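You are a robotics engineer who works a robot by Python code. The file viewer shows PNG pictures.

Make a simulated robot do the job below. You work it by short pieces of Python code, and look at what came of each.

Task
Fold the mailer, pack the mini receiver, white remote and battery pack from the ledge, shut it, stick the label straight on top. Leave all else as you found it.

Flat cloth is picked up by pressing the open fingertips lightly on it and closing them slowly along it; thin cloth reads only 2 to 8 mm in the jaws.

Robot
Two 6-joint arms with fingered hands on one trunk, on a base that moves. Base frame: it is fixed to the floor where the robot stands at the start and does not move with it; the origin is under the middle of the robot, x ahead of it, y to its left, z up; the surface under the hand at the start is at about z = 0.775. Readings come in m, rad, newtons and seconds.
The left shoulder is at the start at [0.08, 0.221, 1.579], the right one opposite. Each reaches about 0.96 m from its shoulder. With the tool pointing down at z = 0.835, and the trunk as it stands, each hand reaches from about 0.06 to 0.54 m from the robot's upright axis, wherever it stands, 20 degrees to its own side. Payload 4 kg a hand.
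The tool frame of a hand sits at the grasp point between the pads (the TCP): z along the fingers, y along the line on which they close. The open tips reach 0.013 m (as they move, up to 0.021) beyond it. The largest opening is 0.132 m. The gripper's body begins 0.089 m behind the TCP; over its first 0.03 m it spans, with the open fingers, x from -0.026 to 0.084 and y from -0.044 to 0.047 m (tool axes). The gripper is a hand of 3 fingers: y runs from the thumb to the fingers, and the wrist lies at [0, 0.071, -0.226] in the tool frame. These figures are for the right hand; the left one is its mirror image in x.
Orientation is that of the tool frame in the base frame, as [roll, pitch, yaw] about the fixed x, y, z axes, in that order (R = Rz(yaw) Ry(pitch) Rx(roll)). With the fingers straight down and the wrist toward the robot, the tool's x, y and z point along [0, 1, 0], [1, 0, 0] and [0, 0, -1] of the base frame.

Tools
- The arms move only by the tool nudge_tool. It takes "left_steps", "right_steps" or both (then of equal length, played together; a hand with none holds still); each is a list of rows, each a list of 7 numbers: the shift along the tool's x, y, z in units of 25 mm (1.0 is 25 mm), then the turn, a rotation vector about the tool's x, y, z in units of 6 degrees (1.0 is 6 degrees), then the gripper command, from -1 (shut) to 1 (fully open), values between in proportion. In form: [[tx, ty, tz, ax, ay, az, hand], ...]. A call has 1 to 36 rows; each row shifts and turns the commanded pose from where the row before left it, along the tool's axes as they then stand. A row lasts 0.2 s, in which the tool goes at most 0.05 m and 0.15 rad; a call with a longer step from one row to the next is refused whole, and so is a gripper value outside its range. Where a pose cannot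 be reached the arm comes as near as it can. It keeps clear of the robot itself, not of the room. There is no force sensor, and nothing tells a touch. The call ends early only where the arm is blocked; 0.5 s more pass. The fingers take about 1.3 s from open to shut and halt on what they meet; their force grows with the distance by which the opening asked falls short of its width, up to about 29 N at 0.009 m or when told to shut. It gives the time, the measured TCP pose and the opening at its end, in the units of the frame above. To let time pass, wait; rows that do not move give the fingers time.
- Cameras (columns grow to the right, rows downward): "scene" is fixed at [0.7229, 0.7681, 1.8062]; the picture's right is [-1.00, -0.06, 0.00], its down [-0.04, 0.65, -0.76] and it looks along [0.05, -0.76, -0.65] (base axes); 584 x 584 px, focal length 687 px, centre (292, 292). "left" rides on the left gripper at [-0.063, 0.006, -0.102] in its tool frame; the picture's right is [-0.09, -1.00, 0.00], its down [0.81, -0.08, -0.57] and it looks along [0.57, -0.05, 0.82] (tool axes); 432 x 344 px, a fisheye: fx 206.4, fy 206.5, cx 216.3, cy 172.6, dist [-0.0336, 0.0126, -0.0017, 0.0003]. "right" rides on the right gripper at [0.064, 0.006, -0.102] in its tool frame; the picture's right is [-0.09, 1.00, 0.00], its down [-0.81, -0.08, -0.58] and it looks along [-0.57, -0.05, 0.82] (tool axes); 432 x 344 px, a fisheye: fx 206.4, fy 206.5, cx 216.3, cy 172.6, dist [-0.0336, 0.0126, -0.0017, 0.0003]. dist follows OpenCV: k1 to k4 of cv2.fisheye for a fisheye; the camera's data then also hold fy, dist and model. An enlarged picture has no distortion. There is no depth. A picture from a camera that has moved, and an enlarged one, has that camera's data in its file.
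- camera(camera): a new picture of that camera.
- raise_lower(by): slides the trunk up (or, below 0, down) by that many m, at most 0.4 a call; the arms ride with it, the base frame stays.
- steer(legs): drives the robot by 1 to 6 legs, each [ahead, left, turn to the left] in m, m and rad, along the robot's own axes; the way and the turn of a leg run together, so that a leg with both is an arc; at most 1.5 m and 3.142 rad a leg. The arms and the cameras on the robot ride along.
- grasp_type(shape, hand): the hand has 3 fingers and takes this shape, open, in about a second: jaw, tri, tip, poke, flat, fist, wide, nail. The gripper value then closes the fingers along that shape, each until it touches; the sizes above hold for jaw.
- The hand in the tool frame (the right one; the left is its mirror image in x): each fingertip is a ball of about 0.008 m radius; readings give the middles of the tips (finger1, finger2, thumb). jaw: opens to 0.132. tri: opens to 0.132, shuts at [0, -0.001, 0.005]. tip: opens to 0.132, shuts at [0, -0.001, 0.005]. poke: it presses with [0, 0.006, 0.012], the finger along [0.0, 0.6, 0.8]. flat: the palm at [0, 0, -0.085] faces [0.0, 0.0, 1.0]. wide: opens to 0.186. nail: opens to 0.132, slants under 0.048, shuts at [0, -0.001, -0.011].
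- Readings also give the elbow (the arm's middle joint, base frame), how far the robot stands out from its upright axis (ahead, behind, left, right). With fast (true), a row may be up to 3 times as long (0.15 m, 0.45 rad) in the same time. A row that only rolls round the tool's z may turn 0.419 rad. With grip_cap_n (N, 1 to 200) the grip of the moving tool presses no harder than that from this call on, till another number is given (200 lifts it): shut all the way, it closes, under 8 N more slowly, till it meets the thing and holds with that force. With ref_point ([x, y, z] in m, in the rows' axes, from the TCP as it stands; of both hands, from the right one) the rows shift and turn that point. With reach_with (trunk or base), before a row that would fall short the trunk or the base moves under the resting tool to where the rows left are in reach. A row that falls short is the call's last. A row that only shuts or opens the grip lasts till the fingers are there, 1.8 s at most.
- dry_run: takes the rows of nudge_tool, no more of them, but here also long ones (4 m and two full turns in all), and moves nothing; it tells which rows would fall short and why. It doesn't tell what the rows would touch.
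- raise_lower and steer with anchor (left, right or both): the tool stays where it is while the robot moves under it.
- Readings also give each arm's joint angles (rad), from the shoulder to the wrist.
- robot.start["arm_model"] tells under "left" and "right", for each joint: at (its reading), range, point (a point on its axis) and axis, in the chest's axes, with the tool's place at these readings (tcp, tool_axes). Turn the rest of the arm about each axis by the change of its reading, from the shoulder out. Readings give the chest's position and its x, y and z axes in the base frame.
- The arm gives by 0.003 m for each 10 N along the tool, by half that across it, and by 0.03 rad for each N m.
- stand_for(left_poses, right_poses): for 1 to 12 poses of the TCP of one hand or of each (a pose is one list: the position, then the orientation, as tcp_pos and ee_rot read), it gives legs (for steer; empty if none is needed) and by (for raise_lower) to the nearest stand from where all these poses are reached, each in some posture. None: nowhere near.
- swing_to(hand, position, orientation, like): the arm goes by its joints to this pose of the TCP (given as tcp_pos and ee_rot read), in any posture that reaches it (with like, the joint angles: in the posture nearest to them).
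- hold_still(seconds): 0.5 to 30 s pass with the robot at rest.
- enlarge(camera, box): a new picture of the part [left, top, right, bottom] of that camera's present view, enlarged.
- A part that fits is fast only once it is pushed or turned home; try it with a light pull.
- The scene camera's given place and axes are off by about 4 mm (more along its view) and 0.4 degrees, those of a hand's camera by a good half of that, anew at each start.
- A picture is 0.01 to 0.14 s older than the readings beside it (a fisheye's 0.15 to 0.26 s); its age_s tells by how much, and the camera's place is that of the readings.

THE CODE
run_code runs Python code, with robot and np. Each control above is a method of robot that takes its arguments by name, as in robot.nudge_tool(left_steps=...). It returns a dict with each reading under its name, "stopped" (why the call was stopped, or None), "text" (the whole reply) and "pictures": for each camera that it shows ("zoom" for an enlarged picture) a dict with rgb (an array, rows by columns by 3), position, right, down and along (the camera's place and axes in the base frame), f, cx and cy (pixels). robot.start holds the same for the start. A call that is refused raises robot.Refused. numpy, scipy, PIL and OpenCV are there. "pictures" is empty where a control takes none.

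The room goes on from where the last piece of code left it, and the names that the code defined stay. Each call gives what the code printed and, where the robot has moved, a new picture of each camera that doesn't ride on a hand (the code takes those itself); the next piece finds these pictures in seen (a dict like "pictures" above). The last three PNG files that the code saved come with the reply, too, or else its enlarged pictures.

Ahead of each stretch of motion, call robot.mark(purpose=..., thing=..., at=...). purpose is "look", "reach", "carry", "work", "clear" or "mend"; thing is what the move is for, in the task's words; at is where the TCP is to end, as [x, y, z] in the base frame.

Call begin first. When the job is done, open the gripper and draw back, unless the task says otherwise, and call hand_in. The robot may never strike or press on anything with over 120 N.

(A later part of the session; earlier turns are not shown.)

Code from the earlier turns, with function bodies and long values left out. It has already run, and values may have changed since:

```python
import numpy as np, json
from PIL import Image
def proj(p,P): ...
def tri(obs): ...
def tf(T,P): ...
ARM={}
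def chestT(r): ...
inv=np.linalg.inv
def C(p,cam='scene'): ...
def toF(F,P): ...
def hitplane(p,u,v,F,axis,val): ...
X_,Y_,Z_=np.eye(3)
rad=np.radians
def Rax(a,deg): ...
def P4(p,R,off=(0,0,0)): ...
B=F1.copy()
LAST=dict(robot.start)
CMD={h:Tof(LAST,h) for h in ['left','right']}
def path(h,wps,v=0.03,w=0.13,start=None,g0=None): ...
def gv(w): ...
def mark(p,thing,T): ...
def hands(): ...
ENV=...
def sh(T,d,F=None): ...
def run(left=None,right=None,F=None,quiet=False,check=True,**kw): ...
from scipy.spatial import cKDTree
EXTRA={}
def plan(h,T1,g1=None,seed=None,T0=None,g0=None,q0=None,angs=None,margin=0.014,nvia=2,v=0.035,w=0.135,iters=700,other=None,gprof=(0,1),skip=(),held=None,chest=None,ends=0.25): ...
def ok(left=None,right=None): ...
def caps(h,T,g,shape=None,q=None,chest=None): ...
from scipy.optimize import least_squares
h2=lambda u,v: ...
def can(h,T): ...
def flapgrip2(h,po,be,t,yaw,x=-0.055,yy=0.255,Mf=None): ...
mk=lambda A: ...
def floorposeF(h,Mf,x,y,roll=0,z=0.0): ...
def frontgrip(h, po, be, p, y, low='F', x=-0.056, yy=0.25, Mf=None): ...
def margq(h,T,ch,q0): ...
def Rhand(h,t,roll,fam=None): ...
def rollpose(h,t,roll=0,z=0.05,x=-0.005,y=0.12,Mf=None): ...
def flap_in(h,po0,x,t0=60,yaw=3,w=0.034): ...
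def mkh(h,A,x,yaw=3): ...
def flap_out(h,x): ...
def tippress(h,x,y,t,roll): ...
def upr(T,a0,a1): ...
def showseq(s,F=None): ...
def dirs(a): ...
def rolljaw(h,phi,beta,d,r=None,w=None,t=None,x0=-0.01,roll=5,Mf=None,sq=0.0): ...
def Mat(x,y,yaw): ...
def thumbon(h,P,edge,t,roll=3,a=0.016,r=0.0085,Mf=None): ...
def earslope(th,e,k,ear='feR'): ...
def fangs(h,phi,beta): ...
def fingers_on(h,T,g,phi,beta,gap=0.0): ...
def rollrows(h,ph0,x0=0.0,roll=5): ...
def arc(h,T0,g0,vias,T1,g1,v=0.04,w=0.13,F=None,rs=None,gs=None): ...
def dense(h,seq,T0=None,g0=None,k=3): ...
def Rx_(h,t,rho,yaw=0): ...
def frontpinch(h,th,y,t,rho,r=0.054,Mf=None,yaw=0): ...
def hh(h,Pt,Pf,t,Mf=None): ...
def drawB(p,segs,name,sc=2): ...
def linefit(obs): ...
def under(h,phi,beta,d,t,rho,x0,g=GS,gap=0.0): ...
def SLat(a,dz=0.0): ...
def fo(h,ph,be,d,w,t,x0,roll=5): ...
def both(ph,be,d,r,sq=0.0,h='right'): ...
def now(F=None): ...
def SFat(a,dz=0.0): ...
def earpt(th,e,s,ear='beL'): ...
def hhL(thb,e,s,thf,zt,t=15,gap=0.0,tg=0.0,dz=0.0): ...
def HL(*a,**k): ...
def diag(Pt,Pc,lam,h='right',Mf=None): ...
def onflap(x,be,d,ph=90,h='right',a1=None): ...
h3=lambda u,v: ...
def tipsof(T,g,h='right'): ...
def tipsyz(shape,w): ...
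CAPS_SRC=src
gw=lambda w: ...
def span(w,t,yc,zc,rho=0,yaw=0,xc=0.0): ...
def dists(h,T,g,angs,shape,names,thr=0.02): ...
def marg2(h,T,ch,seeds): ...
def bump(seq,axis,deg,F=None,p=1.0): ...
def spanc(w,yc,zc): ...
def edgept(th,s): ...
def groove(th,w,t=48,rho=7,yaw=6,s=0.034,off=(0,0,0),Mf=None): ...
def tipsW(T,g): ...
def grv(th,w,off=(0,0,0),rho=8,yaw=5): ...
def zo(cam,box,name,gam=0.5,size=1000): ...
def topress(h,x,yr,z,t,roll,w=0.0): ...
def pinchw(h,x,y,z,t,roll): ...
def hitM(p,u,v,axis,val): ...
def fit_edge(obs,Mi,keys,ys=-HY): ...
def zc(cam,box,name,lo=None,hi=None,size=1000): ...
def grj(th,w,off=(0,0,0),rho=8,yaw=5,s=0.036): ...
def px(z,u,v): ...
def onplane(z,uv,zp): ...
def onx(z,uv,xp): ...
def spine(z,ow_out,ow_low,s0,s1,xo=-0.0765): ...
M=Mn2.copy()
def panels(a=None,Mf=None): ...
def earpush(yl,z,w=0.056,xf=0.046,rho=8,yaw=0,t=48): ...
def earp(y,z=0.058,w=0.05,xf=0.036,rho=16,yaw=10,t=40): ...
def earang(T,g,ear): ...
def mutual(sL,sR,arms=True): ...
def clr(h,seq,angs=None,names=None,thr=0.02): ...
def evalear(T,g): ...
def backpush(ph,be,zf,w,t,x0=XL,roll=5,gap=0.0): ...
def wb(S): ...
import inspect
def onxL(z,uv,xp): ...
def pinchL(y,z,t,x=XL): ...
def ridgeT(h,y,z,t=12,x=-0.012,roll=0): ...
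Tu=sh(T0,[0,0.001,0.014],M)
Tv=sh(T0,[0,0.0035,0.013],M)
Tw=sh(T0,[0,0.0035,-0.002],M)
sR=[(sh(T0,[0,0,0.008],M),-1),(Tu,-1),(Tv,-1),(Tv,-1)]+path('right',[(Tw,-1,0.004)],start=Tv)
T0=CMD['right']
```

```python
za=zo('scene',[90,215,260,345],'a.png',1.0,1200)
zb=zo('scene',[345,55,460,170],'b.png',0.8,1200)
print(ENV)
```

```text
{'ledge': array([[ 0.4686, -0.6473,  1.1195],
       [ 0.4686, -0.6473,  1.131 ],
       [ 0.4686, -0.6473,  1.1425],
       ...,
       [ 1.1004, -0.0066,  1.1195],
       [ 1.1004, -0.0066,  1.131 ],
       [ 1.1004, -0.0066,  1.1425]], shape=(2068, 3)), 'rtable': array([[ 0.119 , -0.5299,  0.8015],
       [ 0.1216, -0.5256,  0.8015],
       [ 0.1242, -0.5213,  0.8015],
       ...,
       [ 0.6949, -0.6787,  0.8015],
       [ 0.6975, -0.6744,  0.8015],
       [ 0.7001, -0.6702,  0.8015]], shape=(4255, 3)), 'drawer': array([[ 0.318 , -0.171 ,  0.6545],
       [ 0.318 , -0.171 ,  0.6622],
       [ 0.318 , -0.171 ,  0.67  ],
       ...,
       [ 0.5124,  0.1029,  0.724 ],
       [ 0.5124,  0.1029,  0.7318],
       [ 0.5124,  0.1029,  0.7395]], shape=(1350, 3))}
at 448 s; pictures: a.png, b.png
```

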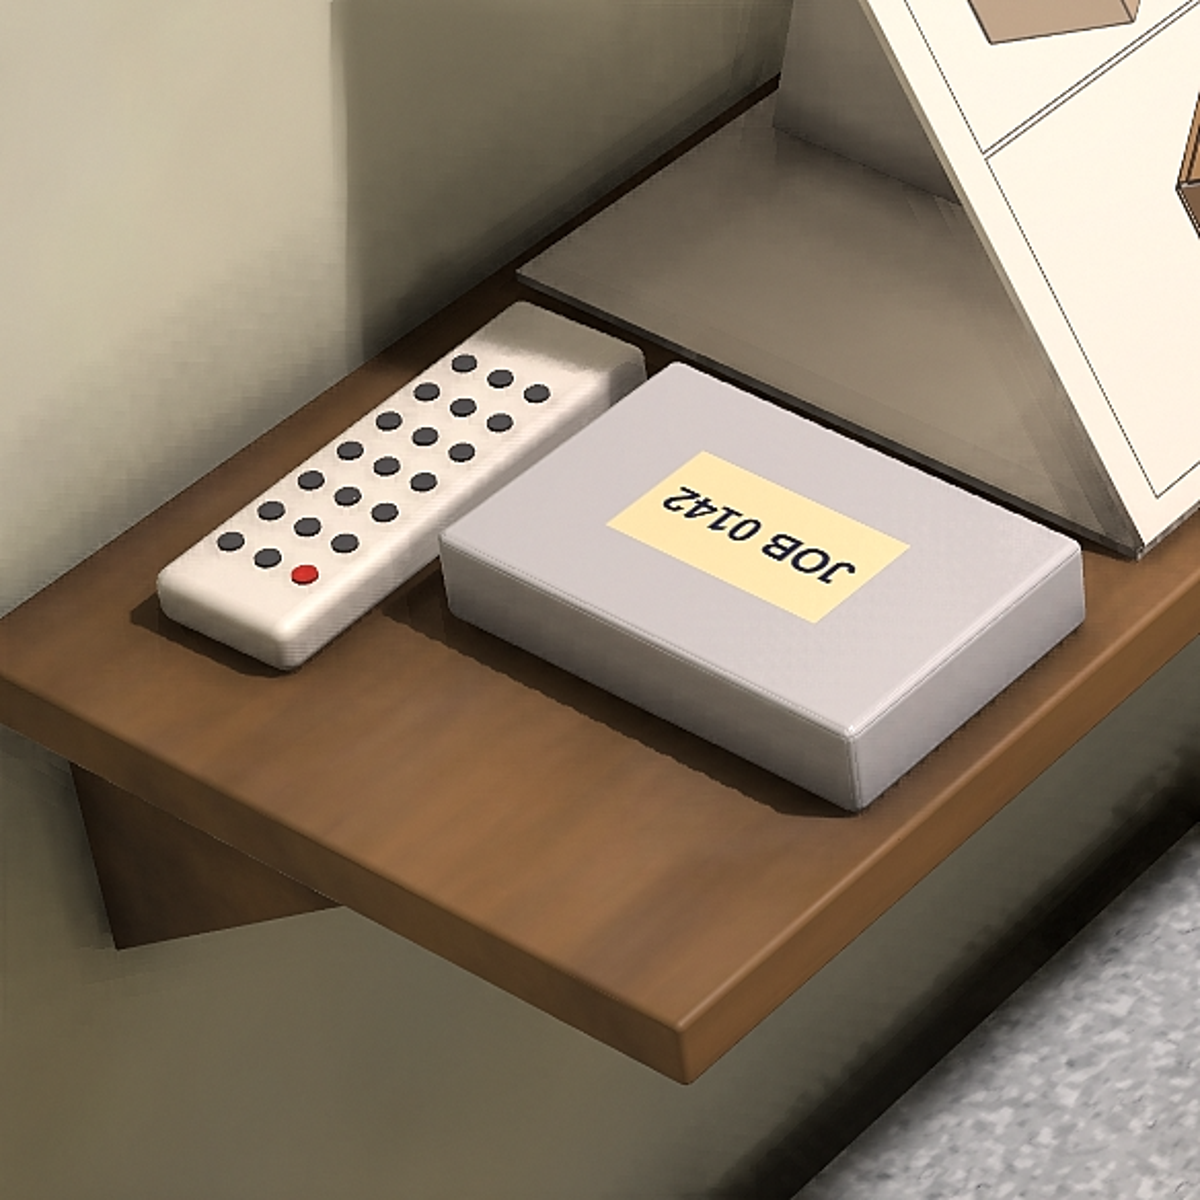

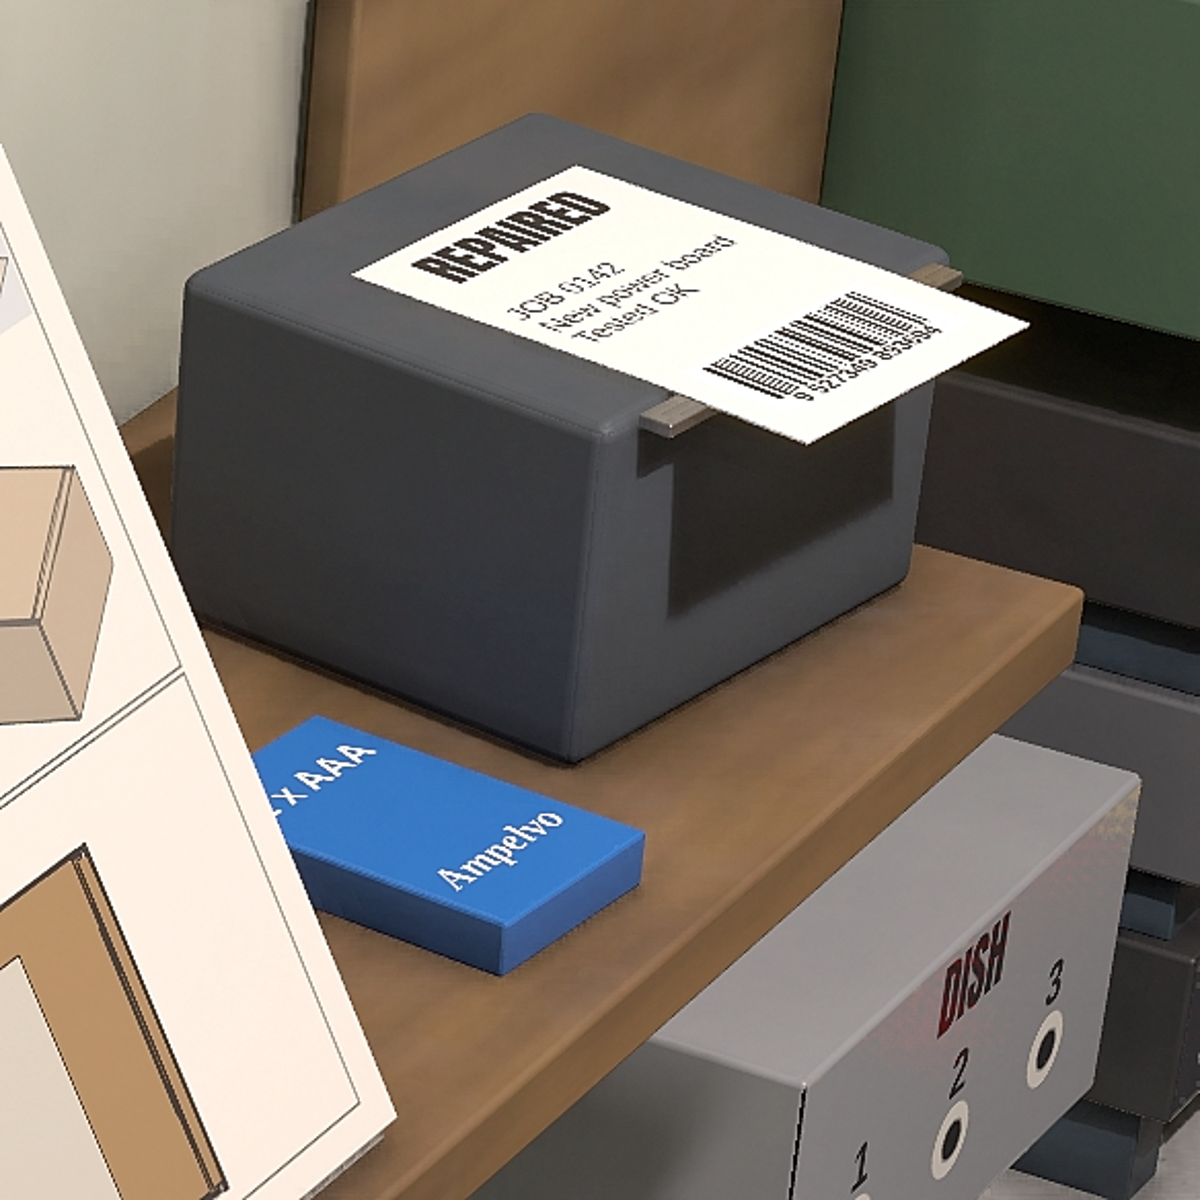

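```python
ZL=0.367
def pz(z,u,v,sz=1200): s=z['rgb'].shape[1]/sz;return u*s,v*s
def onz(z,uv,zz,sz=1200): return hitplane(z,*pz(z,*uv,sz),B,2,zz).round(4)
def hgt(z,base,top,sz=1200,z0=None):
    p=onz(z,base,ZL if z0 is None else z0,sz)
    s=least_squares(lambda x:proj(z,tf(B,[p[0],p[1],x[0]]))-np.array(pz(z,*top,sz)),[p[2]+0.02]);return p,round(s.x[0]-p[2],4),s.fun.round(1)
print('receiver',hgt(za,(858,813),(852,735)),hgt(za,(1087,620),(1082,545)),hgt(za,(446,612),(438,533)))
print([onz(za,uv,ZL+0.026) for uv in ((852,735),(1084,543),(676,358),(436,533))])
print('remote',hgt(za,(290,673),(288,632)),hgt(za,(158,617),(155,578)))
print([onz(za,uv,ZL+0.015) for uv in ((288,632),(155,578),(522,298),(646,350))])
print('stand',[onz(za,uv,ZL+0.003) for uv in ((516,272),(1137,557),(775,128))])
print('ledge',[onz(za,uv,ZL) for uv in ((683,1027),(0,668),(1200,575),(0,617))],[onz(zb,uv,ZL) for uv in ((1082,592),(330,1200))])
print('battery',hgt(zb,(501,977),(501,924)),hgt(zb,(641,884),(645,832)))
print([onz(zb,uv,ZL+0.014) for uv in ((501,924),(645,832),(318,715),(292,851))])
print('printer',hgt(zb,(573,768),(603,432)),hgt(zb,(908,578),(950,255)))
print('board foot',onz(zb,(397,1120),ZL+0.004),onz(za,(1143,550),ZL+0.004))
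```

```text
receiver (array([0.1846, 0.2598, 0.367 ]), np.float64(0.0212), array([-1.2,  0.1])) (array([0.1838, 0.1835, 0.367 ]), np.float64(0.0207), array([ 0.1, -0. ])) (array([0.3005, 0.2596, 0.367 ]), np.float64(0.0216), array([-2.8,  0.5]))
[array([0.1803, 0.2636, 0.393 ]), array([0.1796, 0.1879, 0.393 ]), array([0.2951, 0.1866, 0.393 ]), array([0.2957, 0.2626, 0.393 ])]
remote (array([0.3139, 0.2935, 0.367 ]), np.float64(0.011), array([-3.1,  0.6])) (array([0.3511, 0.296 , 0.367 ]), np.float64(0.0105), array([-2.7,  0.6]))
[array([0.3091, 0.2956, 0.382 ]), array([0.3457, 0.2985, 0.382 ]), array([0.3508, 0.1783, 0.382 ]), array([0.3137, 0.1775, 0.382 ])]
stand [array([0.3719, 0.1597, 0.37  ]), array([0.1857, 0.163 , 0.37  ]), array([0.361 , 0.0789, 0.37  ])]
ledge [array([0.1725, 0.328 , 0.367 ]), array([0.3665, 0.3273, 0.367 ]), array([0.1729, 0.1574, 0.367 ]), array([0.3795, 0.3153, 0.367 ])] [array([ 0.1738, -0.5291,  0.367 ]), array([ 0.1818, -0.2249,  0.367 ])]
battery (array([ 0.1956, -0.3161,  0.367 ]), np.float64(0.0111), array([2.6, 0.3])) (array([ 0.1908, -0.3642,  0.367 ]), np.float64(0.011), array([0.8, 0.1]))
[array([ 0.1942, -0.3107,  0.381 ]), array([ 0.1887, -0.3588,  0.381 ]), array([ 0.265 , -0.3667,  0.381 ]), array([ 0.2412, -0.3141,  0.381 ])]
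printer (array([ 0.2245, -0.4   ,  0.367 ]), np.float64(0.0707), array([2.3, 0.2])) (array([ 0.2066, -0.5149,  0.367 ]), np.float64(0.0699), array([0.8, 0.1]))
board foot [ 0.1826 -0.2508  0.371 ] [0.1853 0.1613 0.371 ]
at 448 s; pictures: none, as the robot has not moved
```

```python
print(CAPS_SRC)
for h in ('left','right'): print(h,ARM[h]['rng'].round(2).T)
print(toF(B,chestT(LAST)[:3,3]))
zc_=zo('scene',[150,0,400,280],'a.png',1.0,1000)
```

```text
    shape=shape or SHAPE[h];w=(g+1)/2*(0.186 if shape=='wide' else 0.132);m=1 if h=='right' else -1;ft,tt=tipsyz(shape,w);cs=[]
left [[-1.87 -1.15  0.    0.22 -2.86 -2.01 -3.  ]
 [ 1.87  2.16  0.    2.57  2.86  2.01  3.  ]]
right [[-1.87 -1.15  0.    0.22 -2.86 -2.01 -3.  ]
 [ 1.87  2.16  0.    2.57  2.86  2.01  3.  ]]
[-0.5421 -0.1353  0.7446]
at 448 s; pictures: a.png
```

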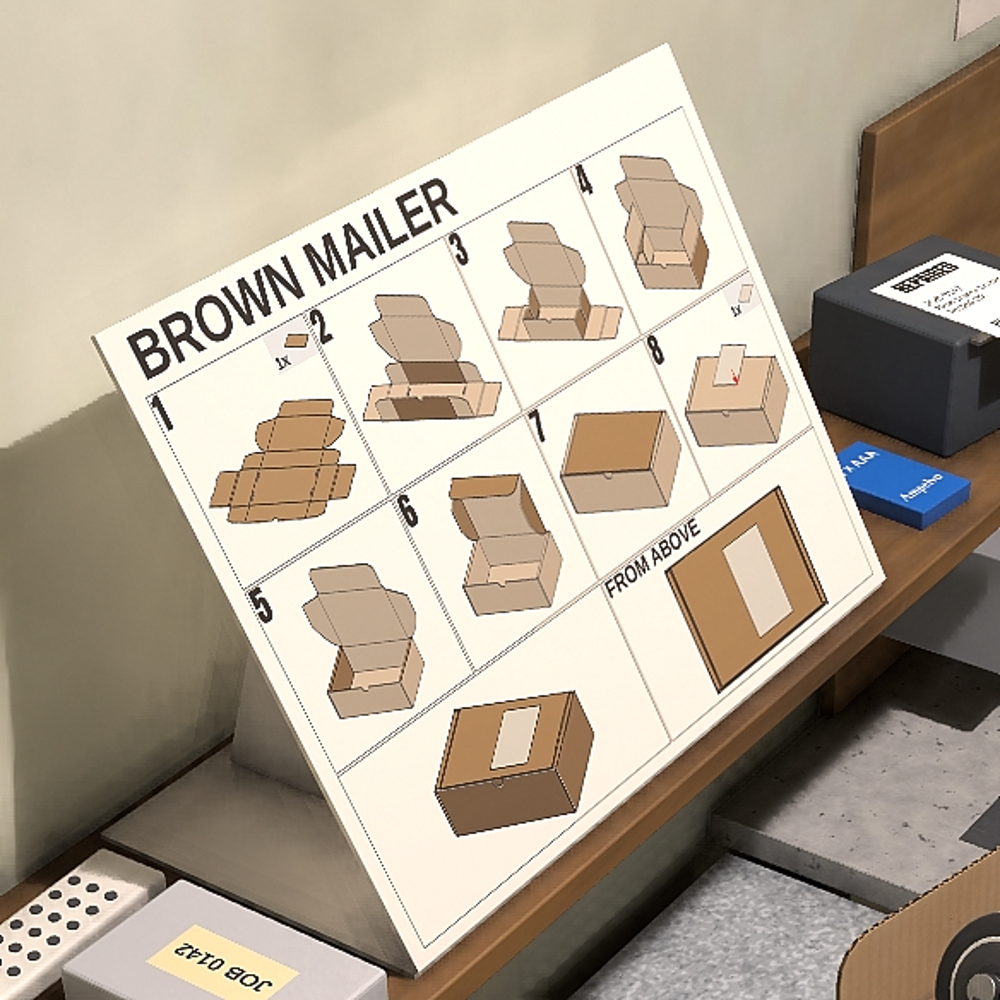

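```python
def ony(z,uv,yy,sz=1000): return hitplane(z,*pz(z,*uv,sz),B,1,yy).round(4)
print('board TL',ony(zc_,(97,333),0.161),'BL',ony(zc_,(418,968),0.161),'TR',ony(zc_,(668,42),-0.251),'BR',ony(zc_,(886,578),-0.251))
ch_now=chestT(LAST)
def chest_at(dx=0,dy=0,z=None,yaw=0):
    c=B@P4([dx,dy,0],np.eye(3))@inv(B)@ch_now
    c=c@P4([0,0,0],Rax(Z_,yaw))
    if z is not None: c[2,3]=z
    return c
def Rg(yaw,tilt,tdir=0):
    """tool down; tool y at 'yaw' deg in B; then fingers tilted by 'tilt' toward direction tdir"""
    y=np.array([np.cos(rad(yaw)),np.sin(rad(yaw)),0]);z=-Z_*1.0;R=np.c_[np.cross(y,z),y,z]
    ax=np.array([np.sin(rad(tdir)),-np.cos(rad(tdir)),0])
    return Rax(ax,tilt)@R
print(Rg(-90,20)[:,2])
rs=np.random.RandomState(1)
SEEDS={h:[np.array(LAST[h+'_joint angles'])]+[np.array([a,b,0,c,d,e,f]) for a in (0,) for b in (0.8,) for c in (0.8,) for d,e in ((0,-1),(0,1),(1.5,1),(-1.5,1),(1.5,-1),(-1.5,-1)) for f in (-1.5,1.5)] for h in ('left','right')}
for yaw in (-90,90):
  for tilt in (0,15,30,45):
    row=[]
    for cz in (1.25,1.35,1.45,1.55):
      for dx,dy in ((0,0),(0.02,0.1)):
        b=marg2('left',B@P4([0.243,0.2435,0.382],Rg(yaw,tilt)),chest_at(dx,dy,cz),SEEDS['left'][:5]);row.append('%.3f(%d)'%(b[0],b[1]))
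    print(yaw,tilt,row)
```

```text
board TL [0.3285 0.161  0.627 ] BL [0.1852 0.161  0.3745] TR [ 0.3284 -0.251   0.6258] BR [ 0.1827 -0.251   0.3719]
[ 0.342   0.     -0.9397]
-90 0 ['-0.023(4)', '0.020(6)', '0.240(4)', '0.075(6)', '0.175(4)', '0.193(6)', '-0.061(4)', '0.346(4)']
-90 15 ['0.173(6)', '0.025(6)', '0.258(6)', '0.112(6)', '0.389(6)', '0.239(6)', '0.565(6)', '0.403(6)']
-90 30 ['0.238(6)', '0.112(6)', '0.352(6)', '0.223(6)', '0.504(6)', '0.368(6)', '0.687(6)', '0.541(6)']
-90 45 ['0.371(6)', '0.255(6)', '0.515(6)', '0.392(6)', '0.690(6)', '0.557(6)', '0.887(6)', '0.740(6)']
90 0 ['-0.131(4)', '-0.005(6)', '-0.098(4)', '0.018(6)', '-0.109(4)', '0.136(6)', '-0.163(4)', '0.000(4)']
90 15 ['0.024(6)', '-0.012(6)', '0.082(6)', '0.038(6)', '0.199(6)', '0.156(6)', '0.296(4)', '0.315(6)']
90 30 ['0.069(6)', '0.050(6)', '0.150(6)', '0.146(6)', '0.267(6)', '0.275(6)', '0.421(6)', '0.434(6)']
90 45 ['0.197(6)', '0.194(6)', '0.290(6)', '0.307(6)', '0.409(6)', '0.448(6)', '0.553(6)', '0.607(6)']
at 448 s; pictures: none, as the robot has not moved
```

```python
def Rm(yaw,tilt,tdir=0): return M[:3,:3]@Rg(yaw,tilt,tdir)
PS={'Lr0':('left',B@P4([0.243,0.2435,0.385],Rg(-90,0))),'Lr10':('left',B@P4([0.243,0.2435,0.385],Rg(-90,10))),
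    'Lm0':('left',B@P4([0.294,0.24,0.383],Rg(181,0))),'Lm5':('left',B@P4([0.294,0.24,0.383],Rg(181,5))),
    'Rb':('right',B@P4([0.231,-0.343,0.383],Rg(174,0))),'Rb2':('right',B@P4([0.215,-0.338,0.383],Rg(84,0))),
    'Pr0':('left',M@P4([0.008,0.04,0.018],Rg(-90,0))),'Pr10':('left',M@P4([0.008,0.04,0.018],Rg(-90,10))),
    'Pm':('left',M@P4([0.008,-0.048,0.016],Rg(-90,0))),'Pm2':('left',M@P4([0.008,0.0,0.04],Rg(180,0))),
    'Pb':('right',M@P4([0.0,0.035,0.04],Rg(180,0))),'Pb2':('right',M@P4([0.0,0.035,0.04],Rg(90,0)))}
for k,(h,T) in PS.items():
    row=[]
    for cz in (1.38,1.42,1.46,1.49,1.52):
        b=marg2(h,T,chest_at(0,0,cz),SEEDS[h][:5]);row.append('%.3f(%d)'%(b[0],b[1]))
    print(k,row,b[2].round(2))
```

```text
Lr0 ['0.255(4)', '0.236(4)', '0.153(4)', '-0.007(4)', '-0.030(4)'] [0.13 1.3  0.   0.22 2.44 1.4  1.55]
Lr10 ['0.275(6)', '0.325(6)', '0.383(6)', '0.432(6)', '0.486(6)'] [ 0.14  0.98  0.    0.8  -0.67 -1.52 -1.7 ]
Lm0 ['0.067(7)', '0.077(7)', '0.090(7)', '0.104(7)', '0.104(4)'] [ 0.23  1.21  0.    0.33  0.17 -0.87  2.87]
Lm5 ['0.064(7)', '0.075(7)', '0.089(7)', '0.102(7)', '0.118(7)'] [ 0.23  1.04  0.    0.66  0.18 -0.94  2.88]
Rb ['-0.006(7)', '-0.005(7)', '-0.003(7)', '-0.002(7)', '0.000(7)'] [-0.04  0.8   0.    1.15 -0.09 -1.26 -3.  ]
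Rb2 ['0.000(6)', '0.039(6)', '0.096(6)', '0.147(6)', '0.209(6)'] [-0.14  1.1   0.    0.56  2.45  1.8   1.69]
Pr0 ['0.206(6)', '0.305(6)', '0.416(6)', '0.516(6)', '0.250(4)'] [-0.52  0.56  0.    0.48 -0.67 -1.35 -1.  ]
Pr10 ['0.291(6)', '0.383(6)', '0.482(6)', '0.564(6)', '0.562(4)'] [-0.54  0.37  0.    0.79 -0.73 -1.35 -0.93]
Pm ['0.161(6)', '0.271(6)', '0.410(6)', '0.093(4)', '-0.099(4)'] [-0.67  0.79  0.    0.22  2.5   1.24  2.38]
Pm2 ['0.189(7)', '0.218(7)', '0.254(7)', '0.288(7)', '0.331(7)'] [-0.5   0.18  0.    1.13 -0.3  -0.67 -2.67]
Pb ['0.736(7)', '0.800(7)', '0.874(7)', '0.890(4)', '0.743(4)'] [-0.63  0.3   0.    0.97 -0.66 -0.88 -1.98]
Pb2 ['-0.016(6)', '0.067(6)', '0.223(6)', '-0.018(4)', '-0.108(4)'] [-0.62  0.84  0.    0.22 -0.45 -1.41 -0.55]
at 448 s; pictures: none, as the robot has not moved
```

```python
print(list(EXTRA))
for w in (0,0.02,0.037,0.05,0.076,0.09,0.11,0.132): print(w,np.round(tipsyz('jaw',w),4).tolist())
def boxpts(c,half,yaw=0,R=None,step=0.005):
    g=[np.linspace(-a,a,max(2,int(2*a/step)+1)) for a in half];P=np.array(np.meshgrid(*g,indexing='ij')).reshape(3,-1).T
    P=P[(np.abs(np.abs(P)-np.array(half))<1e-9).any(1)];R=Rax(Z_,yaw) if R is None else R
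    return tf(B,np.array(c)+P@R.T)
lean=np.degrees(np.arctan2(0.1433,0.2525));Lb_=np.hypot(0.1433,0.2525)
OB={}
OB['board']=boxpts([0.2568+0.002,-0.045,0.5-0.001],[0.0025,0.206,Lb_/2],R=Rax(Y_,lean),step=0.006)
OB['stand']=np.r_[boxpts([0.279,-0.045,0.3685],[0.093,0.206,0.0015],step=0.008),boxpts([0.33,-0.045,0.43],[0.03,0.124,0.06],step=0.01)]
OB['wall']=boxpts([0.381,-0.1,0.5],[0.001,0.6,0.3],step=0.012)
OB['printer']=boxpts([0.2745,-0.4665,0.402],[0.06,0.058,0.0355],yaw=-8.8)
OB['label']=boxpts([0.225,-0.459,0.439],[0.058,0.039,0.0005],yaw=-8.8)
OB['receiver']=boxpts([0.2425,0.2218,0.3785],[0.058,0.0385,0.0115],yaw=0)
OB['remote']=boxpts([0.3325,0.2355,0.3735],[0.0188,0.0605,0.0065],yaw=2.3)
OB['pack']=boxpts([0.2312,-0.344,0.3728],[0.038,0.0242,0.0057],yaw=-6)
EXTRA.update(OB)
TREES={}
def dd(h,T,g,names,shape=None,thr=0.03):
    out={}
    for k in names:
        P=EXTRA[k] if k in EXTRA else ENV[k]
        if TREES.get(k,(None,))[0] is not P: TREES[k]=(P,cKDTree(P))
        tr=TREES[k][1]
        for n,a,b,r in caps(h,T,g,shape):
            a=np.array(a);b=np.array(b);d=tr.query(a+(b-a)*np.linspace(0,1,12)[:,None])[0].min()-r
            if d<thr and d*1000<out.get(k,('',1e9))[1]: out[k]=(n,round(d*1000,1))
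    return out
NM=['board','stand','wall','printer','label','receiver','remote','pack','ledge']
for tilt in (0,8):
  for w in (0.132,0.11,0.078):
    print('rec',tilt,w,dd('left',B@P4([0.243,0.2435,0.391],Rg(-90,tilt)),gv(w),NM))
for yaw in (-150,-155,-160):
    T=B@P4([0.298,0.228,0.389],Rg(yaw,0));b=marg2('left',T,chest_at(0,0,1.46),[np.array([0.2,1,0,0.7,0,-1,-2.8])])
    print('rem',yaw,b[0].round(3),b[2].round(2),[dd('left',T,gv(w),[k for k in NM if k!='receiver']) for w in (0.132,0.04)])
for yaw in (174,168,164):
    T=B@P4([0.231,-0.344,0.390],Rg(yaw,0));b=marg2('right',T,chest_at(0,0,1.46),[np.array([0,0.8,0,1.1,0,-1.2,-2.8])])
    print('pack',yaw,b[0].round(3),b[2].round(2),[dd('right',T,gv(w),NM) for w in (0.092,0.076)])
```

```text
[]
0 [[0.008, 0.005], [-0.0095, 0.0043]]
0.02 [[0.018, 0.005], [-0.0195, 0.0043]]
0.037 [[0.0265, 0.005], [-0.028, 0.0043]]
0.05 [[0.033, 0.005], [-0.0345, 0.0043]]
0.076 [[0.046, 0.005], [-0.0475, 0.0043]]
0.09 [[0.053, 0.005], [-0.0545, 0.0043]]
0.11 [[0.063, 0.005], [-0.0645, 0.0043]]
0.132 [[0.074, 0.005], [-0.0755, 0.0043]]
rec 0 0.132 {'board': ('wrist', np.float64(8.5)), 'stand': ('ftip', np.float64(10.5)), 'receiver': ('ftip', np.float64(2.9)), 'ledge': ('ftip', np.float64(10.2))}
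rec 0 0.11 {'board': ('wrist', np.float64(8.5)), 'stand': ('nail', np.float64(13.3)), 'receiver': ('ftip', np.float64(-5.5)), 'ledge': ('nail', np.float64(10.8))}
rec 0 0.078 {'board': ('wrist', np.float64(8.5)), 'stand': ('nail', np.float64(28.5)), 'receiver': ('ftip', np.float64(-5.7)), 'ledge': ('nail', np.float64(8.9))}
rec 8 0.132 {'board': ('f2', np.float64(15.8)), 'stand': ('ftip', np.float64(8.9)), 'receiver': ('ftip', np.float64(2.2)), 'ledge': ('ftip', np.float64(9.5))}
rec 8 0.11 {'board': ('f1', np.float64(13.9)), 'stand': ('nail', np.float64(11.9)), 'receiver': ('ftip', np.float64(-5.3)), 'ledge': ('nail', np.float64(8.7))}
rec 8 0.078 {'board': ('f1', np.float64(14.8)), 'stand': ('nail', np.float64(28.0)), 'receiver': ('ftip', np.float64(-5.8)), 'ledge': ('nail', np.float64(7.1))}
rem -150 0.251 [ 0.16  1.24  0.    0.48 -0.27 -1.07 -2.72] [{'board': ('neck', np.float64(15.4)), 'stand': ('nail', np.float64(14.0)), 'wall': ('nail', np.float64(6.8)), 'remote': ('ttip', np.float64(6.1)), 'ledge': ('ftip', np.float64(8.1))}, {'board': ('neck', np.float64(15.4)), 'wall': ('t1', np.float64(23.0)), 'remote': ('ttip', np.float64(-2.7)), 'ledge': ('nail', np.float64(4.7))}]
rem -155 0.17 [ 0.17  1.22  0.    0.51 -0.2  -1.07 -2.83] [{'board': ('neck', np.float64(17.9)), 'stand': ('nail', np.float64(18.5)), 'wall': ('nail', np.float64(1.7)), 'remote': ('ttip', np.float64(8.9)), 'ledge': ('ftip', np.float64(8.5))}, {'board': ('neck', np.float64(17.9)), 'wall': ('t1', np.float64(20.8)), 'remote': ('ttip', np.float64(-3.3)), 'ledge': ('nail', np.float64(5.4))}]
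rem -160 0.061 [ 0.18  1.21  0.    0.54 -0.13 -1.06 -2.94] [{'board': ('neck', np.float64(20.1)), 'stand': ('nail', np.float64(23.8)), 'wall': ('nail', np.float64(1.8)), 'remote': ('ttip', np.float64(11.0)), 'ledge': ('ftip', np.float64(8.3))}, {'board': ('neck', np.float64(20.1)), 'wall': ('t1', np.float64(18.7)), 'remote': ('ttip', np.float64(-2.6)), 'ledge': ('nail', np.float64(4.7))}]
pack 174 -0.004 [-0.04  0.88  0.    1.21 -0.09 -1.4  -3.  ] [{'pack': ('ftip', np.float64(9.5)), 'ledge': ('nail', np.float64(8.5))}, {'pack': ('ftip', np.float64(2.6)), 'ledge': ('nail', np.float64(8.0))}]
pack 168 0.084 [-0.05  0.88  0.    1.2  -0.16 -1.41 -2.92] [{'pack': ('ftip', np.float64(8.1)), 'ledge': ('nail', np.float64(8.8))}, {'pack': ('ftip', np.float64(1.6)), 'ledge': ('nail', np.float64(7.5))}]
pack 164 0.151 [-0.06  0.89  0.    1.19 -0.21 -1.42 -2.85] [{'pack': ('ftip', np.float64(7.0)), 'ledge': ('nail', np.float64(8.4))}, {'pack': ('ftip', np.float64(0.5)), 'ledge': ('nail', np.float64(7.4))}]
at 448 s; pictures: none, as the robot has not moved
```

```python
DZ=0.06
GL=B@P4([0.243,0.243,0.3865],Rg(-90,6));GP=B@P4([0.231,-0.344,0.385],Rg(168,0))
PL=sh(GL,[-0.01,0.02,0.055+DZ],B);PP=sh(GP,[-0.005,0,0.055+DZ],B)
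UL=sh(CMD['left'],[0,0,0.035],M);UR=sh(CMD['right'],[0,0,0.037],M)
pL=plan('left',PL,1.0,seed=np.array([0.14,1.1,0,0.7,-0.67,-1.5,-1.7]),T0=UL,g0=-1,margin=0.03,gprof=(0.1,0.8),v=0.045,iters=500)
pR=plan('right',PP,gv(0.095),seed=np.array([-0.05,1.0,0,1.2,-0.16,-1.41,-2.9]),T0=UR,g0=-1,margin=0.03,gprof=(0.1,0.8),v=0.045,iters=500)
print(len(pL),len(pR))
```

```text
plan left len 0.569 viol 0.0000 lim 0.000 mind [30, 44, 62, 58, 53, 51, 59, 67, 63, 61, 64, 70, 66, 60, 55, 51, 45, 37, 32, 34, 43, 54, 51, 39, 28, 20]
plan right len 0.515 viol 0.0000 lim 0.000 mind [31, 49, 49, 51, 51, 48, 47, 43, 37, 32, 33, 47, 60, 72, 62, 48, 34, 31, 36, 39, 43, 38, 39, 45, 52, 59]
15 15
at 448 s; pictures: none, as the robot has not moved
```

```python
sL=[(sh(CMD['left'],[0,0,0.015],M),-1),(UL,-1)]+pL;sR=[(sh(CMD['right'],[0,0,0.017],M),-1),(UR,-1)]+pR
print(mutual(sL,sR))
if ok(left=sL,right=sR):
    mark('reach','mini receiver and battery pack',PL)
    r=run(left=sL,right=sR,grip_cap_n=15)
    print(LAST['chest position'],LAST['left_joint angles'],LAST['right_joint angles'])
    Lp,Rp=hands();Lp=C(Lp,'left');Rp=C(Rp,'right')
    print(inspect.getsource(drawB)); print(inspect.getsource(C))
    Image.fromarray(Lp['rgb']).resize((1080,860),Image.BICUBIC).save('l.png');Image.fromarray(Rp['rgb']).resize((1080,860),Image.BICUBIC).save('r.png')
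```

```text
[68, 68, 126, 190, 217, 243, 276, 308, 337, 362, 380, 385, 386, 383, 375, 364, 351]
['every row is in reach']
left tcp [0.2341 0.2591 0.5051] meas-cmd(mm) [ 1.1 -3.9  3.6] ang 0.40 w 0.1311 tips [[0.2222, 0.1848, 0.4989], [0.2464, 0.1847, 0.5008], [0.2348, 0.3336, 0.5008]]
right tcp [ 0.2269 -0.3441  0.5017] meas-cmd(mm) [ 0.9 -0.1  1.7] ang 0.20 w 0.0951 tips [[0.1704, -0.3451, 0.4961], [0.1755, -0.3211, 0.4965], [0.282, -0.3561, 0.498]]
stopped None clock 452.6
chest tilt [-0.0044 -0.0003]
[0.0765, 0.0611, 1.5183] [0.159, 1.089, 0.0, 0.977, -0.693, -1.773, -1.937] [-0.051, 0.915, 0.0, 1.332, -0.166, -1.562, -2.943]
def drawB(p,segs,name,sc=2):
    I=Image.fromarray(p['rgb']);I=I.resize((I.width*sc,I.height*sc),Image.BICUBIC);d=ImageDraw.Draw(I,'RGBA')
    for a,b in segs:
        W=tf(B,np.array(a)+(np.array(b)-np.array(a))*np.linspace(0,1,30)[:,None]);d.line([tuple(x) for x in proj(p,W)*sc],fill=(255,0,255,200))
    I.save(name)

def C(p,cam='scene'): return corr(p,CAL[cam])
at 453 s; pictures: scene, l.png, r.png
```

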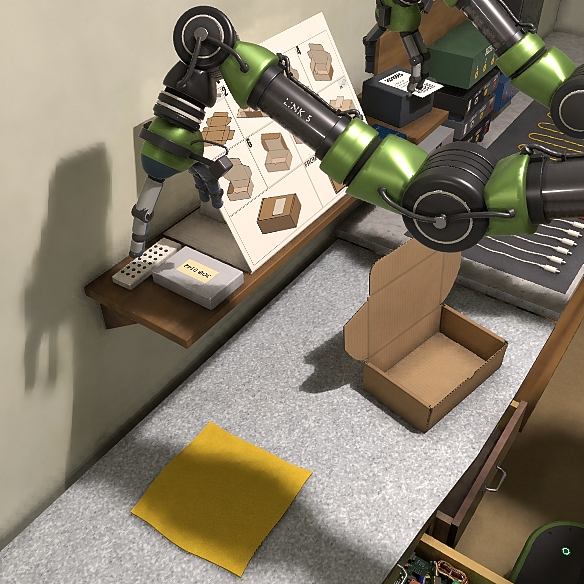

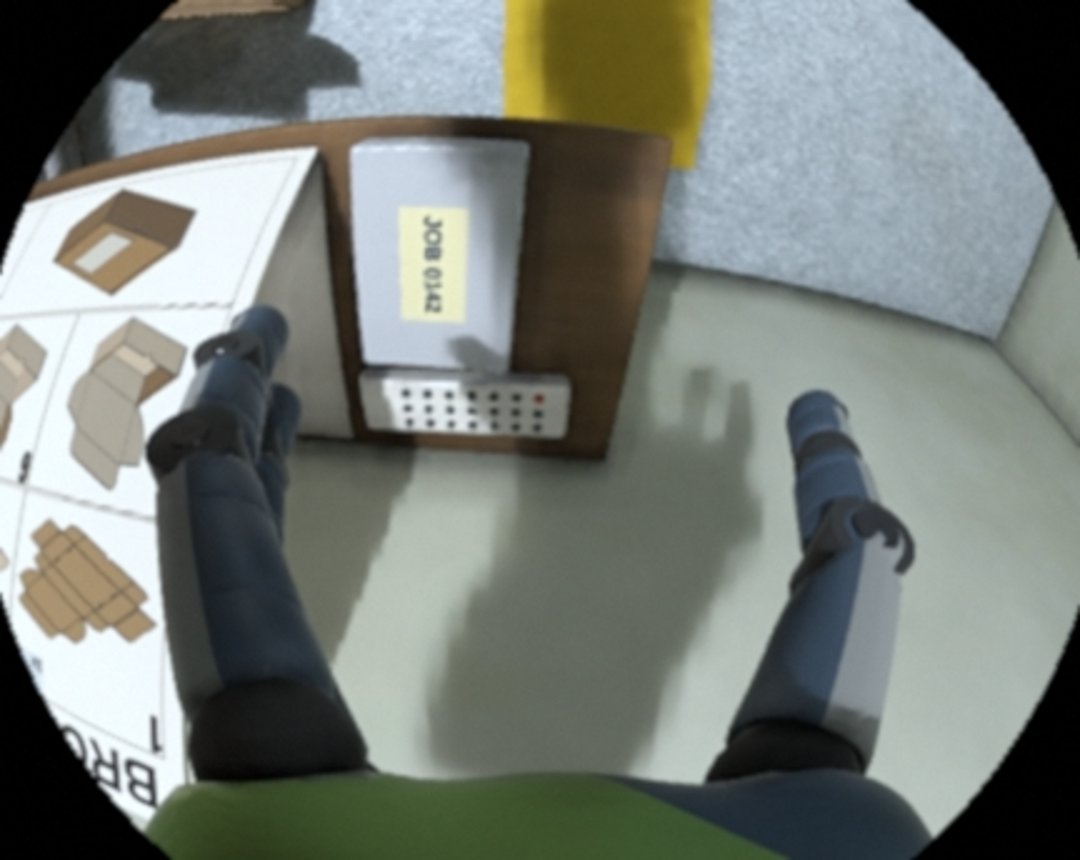

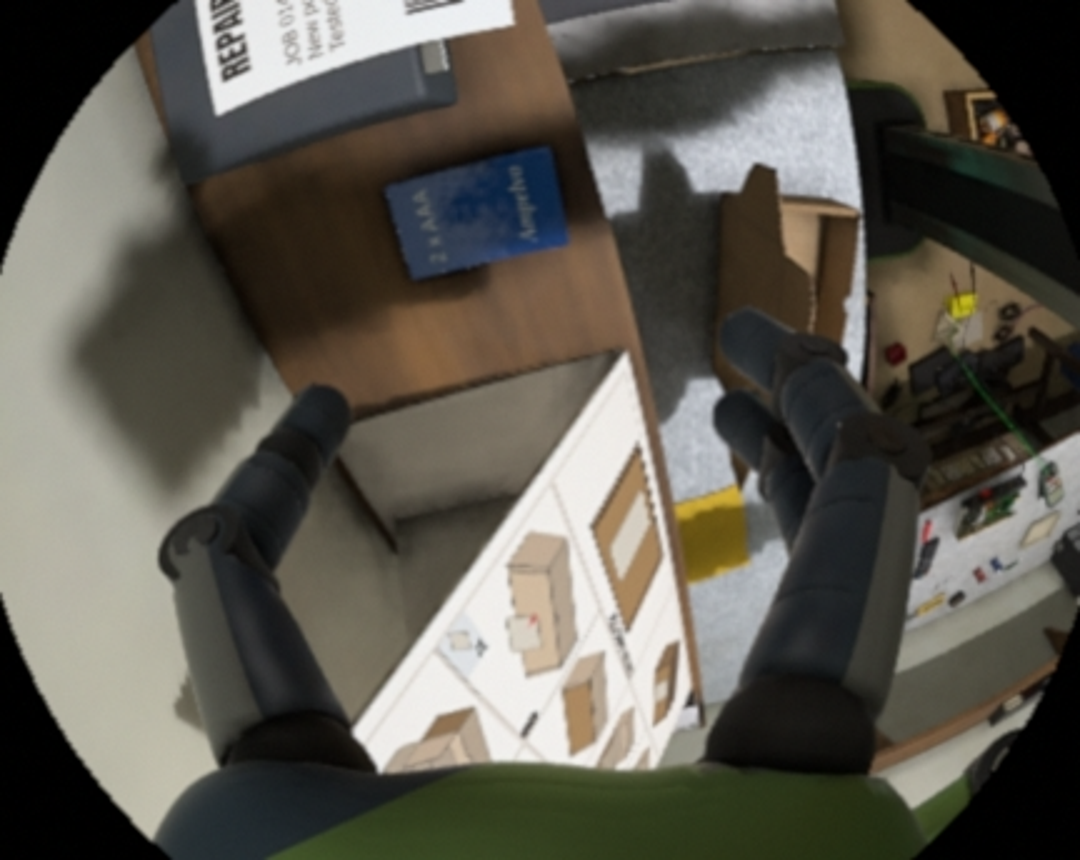

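```python
zl=zo('left',[115,45,245,190],'a.png',0.9,1000)
zr=zo('right',[75,0,260,160],'b.png',0.8,1000)
z3=zo('scene',[436,326,500,370],'c.png',0.45)
```

```text
at 453 s; pictures: a.png, b.png, c.png
```

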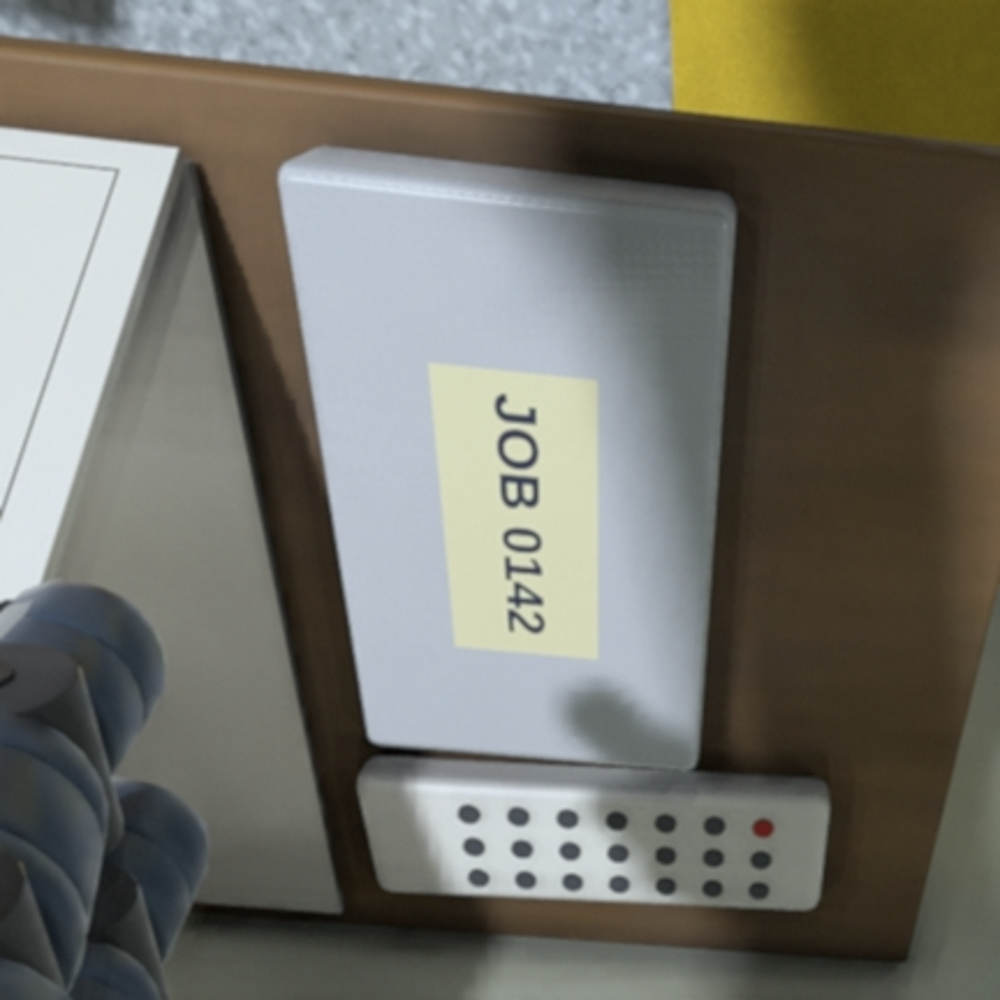

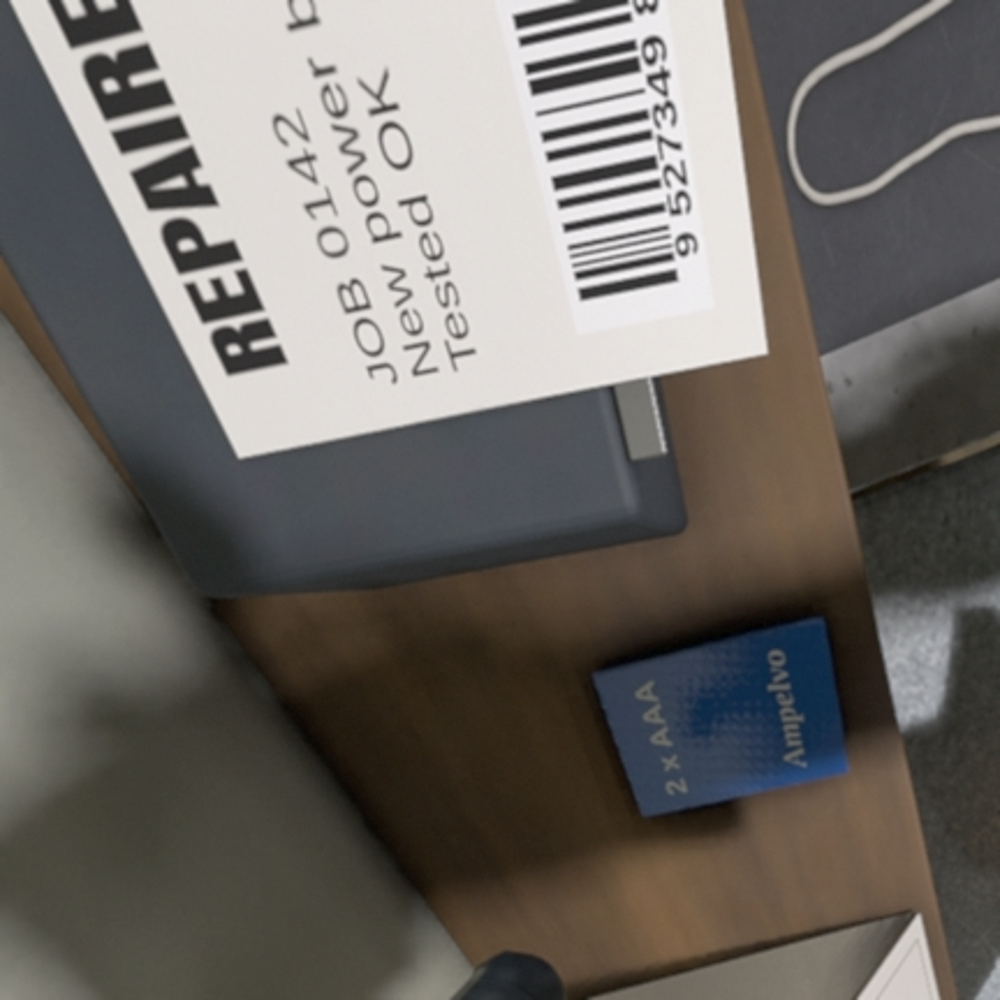

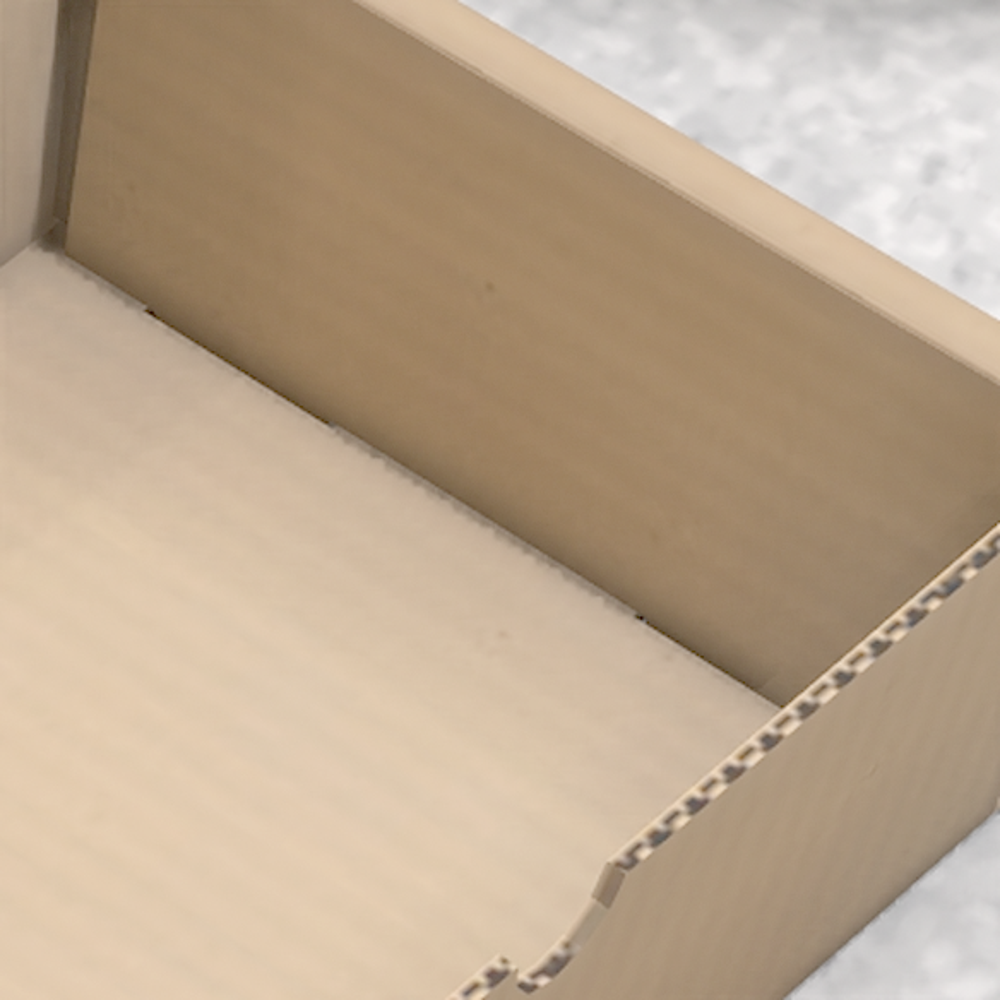

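```python
def tri2(nm,a,b):
    X,res=tri([(a[0],*pz(a[0],*a[1],a[2])),(b[0],*pz(b[0],*b[1],b[2]))]);p=toF(B,X);print(nm,p.round(4),(res*1000).round(1));return p
for nm,ua,ul in (('sticker fr',(909,546),(428,362)),('sticker fl',(818,625),(597,380)),('sticker bl',(606,524),(599,661)),('sticker br',(704,451),(455,646)),
    ('red',(304,574),(763,828)),('btn bl',(231,541),(759,890)),('btn br',(464,363),(478,878)),('btn fr',(537,393),(469,814)),('stand back',(516,272),(342,913)),('board frame',(1158,497),(118,170))):
    tri2(nm,(za,ua,1200),(zl,ul,1000))
LB={}
for nm,ub,ur in (('pack fl',(501,924),(849,772)),('pack fr',(645,832),(824,616)),('pack br',(318,715),(592,672)),('label bl',(351,274),(239,459)),('label fl',(808,444),(767,353)),('board foot',(397,1120),(920,912))):
    LB[nm]=tri2(nm,(zb,ub,1200),(zr,ur,1000))
```

```text
sticker fr [0.2269 0.1913 0.3732] [0.4 0.4]
sticker fl [0.2269 0.223  0.3727] [1. 1.]
sticker bl [0.2869 0.2232 0.374 ] [0.8 0.8]
sticker br [0.2865 0.1909 0.3736] [0.6 0.6]
red [0.3386 0.2652 0.3644] [0.4 0.4]
btn bl [0.3601 0.266  0.3645] [0.4 0.4]
btn br [0.3629 0.1884 0.3649] [0.3 0.3]
btn fr [0.3406 0.1879 0.3652] [0.3 0.3]
stand back [0.3895 0.1441 0.3541] [0.4 0.4]
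board frame [0.2026 0.1348 0.3606] [0.7 0.7]
pack fl [ 0.209  -0.3397  0.364 ] [0.9 0.9]
pack fr [ 0.2036 -0.3887  0.364 ] [1.2 1.2]
pack br [ 0.2817 -0.3966  0.3645] [1.2 1.2]
label bl [ 0.3116 -0.4549  0.4297] [0.7 0.7]
label fl [ 0.2013 -0.4382  0.4268] [1.8 1.8]
board foot [ 0.1952 -0.2734  0.3567] [1.4 1.4]
at 453 s; pictures: none, as the robot has not moved
```

```python
ZL=0.3515
print('receiver',hgt(za,(858,813),(852,735)),hgt(za,(1087,620),(1082,545)))
print([onz(za,uv,0.3735) for uv in ((852,735),(1084,543),(676,358),(436,533))])
print('hand',[onz(zl,uv,0.3735,1000) for uv in ((733,222),(277,175),(367,744),(698,772))],'base front',[onz(zl,uv,ZL,1000) for uv in ((735,193),(322,144))])
print('remote',[onz(za,uv,0.364) for uv in ((288,632),(155,578),(522,298),(646,350))])
print('hand',[onz(zl,uv,0.364,1000) for uv in ((830,806),(818,912),(380,890),(356,780))])
print('stand',[onz(za,uv,ZL+0.003) for uv in ((516,272),(1137,557),(775,128))],'hand',[onz(zl,uv,ZL+0.003,1000) for uv in ((342,913),(188,162))],onz(zl,(180,149),ZL+0.007,1000))
print('ledge',[onz(za,uv,ZL) for uv in ((683,1027),(1200,575),(0,617))],[onz(zb,uv,ZL) for uv in ((1082,592),)],'hand',[onz(zl,uv,ZL,1000) for uv in ((908,962),(300,918),(500,105))])
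print('pack hand',[onz(zr,uv,0.364,1000) for uv in ((849,772),(824,616),(592,672),(644,818))])
print('printer',hgt(zb,(573,768),(603,432)),hgt(zb,(908,578),(950,255)),'hand',onz(zr,(688,530),ZL,1000),onz(zr,(636,516),0.424,1000),onz(zr,(207,598),0.424,1000))
print('label',[onz(zb,uv,0.427) for uv in ((351,274),(576,166),(1030,324),(808,444))],'hand',onz(zr,(239,459),0.427,1000),onz(zr,(767,353),0.427,1000))
print('board TL',ony(zc_,(97,333),0.1455),'BL',ony(zc_,(418,968),0.1455),'TR',ony(zc_,(668,42),-0.275),'BR',ony(zc_,(886,578),-0.275))
```

```text
receiver (array([0.1968, 0.2471, 0.3515]), np.float64(0.0217), array([-1.2,  0.1])) (array([0.196 , 0.1691, 0.3515]), np.float64(0.0212), array([-0.,  0.]))
[array([0.1962, 0.247 , 0.3735]), array([0.1954, 0.169 , 0.3735]), array([0.3145, 0.1677, 0.3735]), array([0.3151, 0.2461, 0.3735])]
hand [array([0.1989, 0.2479, 0.3735]), array([0.199 , 0.1689, 0.3735]), array([0.3157, 0.1674, 0.3735]), array([0.3164, 0.2474, 0.3735])] base front [array([0.1979, 0.2475, 0.3515]), array([0.197 , 0.1702, 0.3515])]
remote [array([0.327 , 0.2815, 0.364 ]), array([0.3646, 0.2845, 0.364 ]), array([0.3699, 0.1609, 0.364 ]), array([0.3318, 0.1601, 0.364 ])]
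hand [array([0.3305, 0.2822, 0.364 ]), array([0.3677, 0.2835, 0.364 ]), array([0.371 , 0.1604, 0.364 ]), array([0.3336, 0.1594, 0.364 ])]
stand [array([0.3885, 0.1446, 0.3545]), array([0.198 , 0.148 , 0.3545]), array([0.3774, 0.0619, 0.3545])] hand [array([0.3898, 0.1442, 0.3545]), array([0.2016, 0.1458, 0.3545])] [0.199  0.1466 0.3585]
ledge [array([0.1844, 0.3169, 0.3515]), array([0.1848, 0.1423, 0.3515]), array([0.3962, 0.3039, 0.3515])] [array([ 0.1858, -0.5602,  0.3515])] hand [array([0.3967, 0.3156, 0.3515]), array([0.3958, 0.1299, 0.3515]), array([0.188 , 0.2038, 0.3515])]
pack hand [array([ 0.2099, -0.3394,  0.364 ]), array([ 0.2047, -0.3882,  0.364 ]), array([ 0.2831, -0.3962,  0.364 ]), array([ 0.2883, -0.3464,  0.364 ])]
printer (array([ 0.2376, -0.4281,  0.3515]), np.float64(0.0724), array([2.4, 0.3])) (array([ 0.2194, -0.5457,  0.3515]), np.float64(0.0715), array([0.6, 0.1])) hand [ 0.2389 -0.4224  0.3515] [ 0.2394 -0.4224  0.424 ] [ 0.3429 -0.4389  0.424 ]
label [array([ 0.3135, -0.46  ,  0.427 ]), array([ 0.3012, -0.5348,  0.427 ]), array([ 0.1878, -0.5148,  0.427 ]), array([ 0.1997, -0.4389,  0.427 ])] hand [ 0.3141 -0.4557  0.427 ] [ 0.2029 -0.4373  0.427 ]
board TL [0.3446 0.1455 0.6172] BL [0.1978 0.1455 0.3587] TR [ 0.3435 -0.275   0.6166] BR [ 0.1946 -0.275   0.3569]
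at 453 s; pictures: none, as the robot has not moved
```

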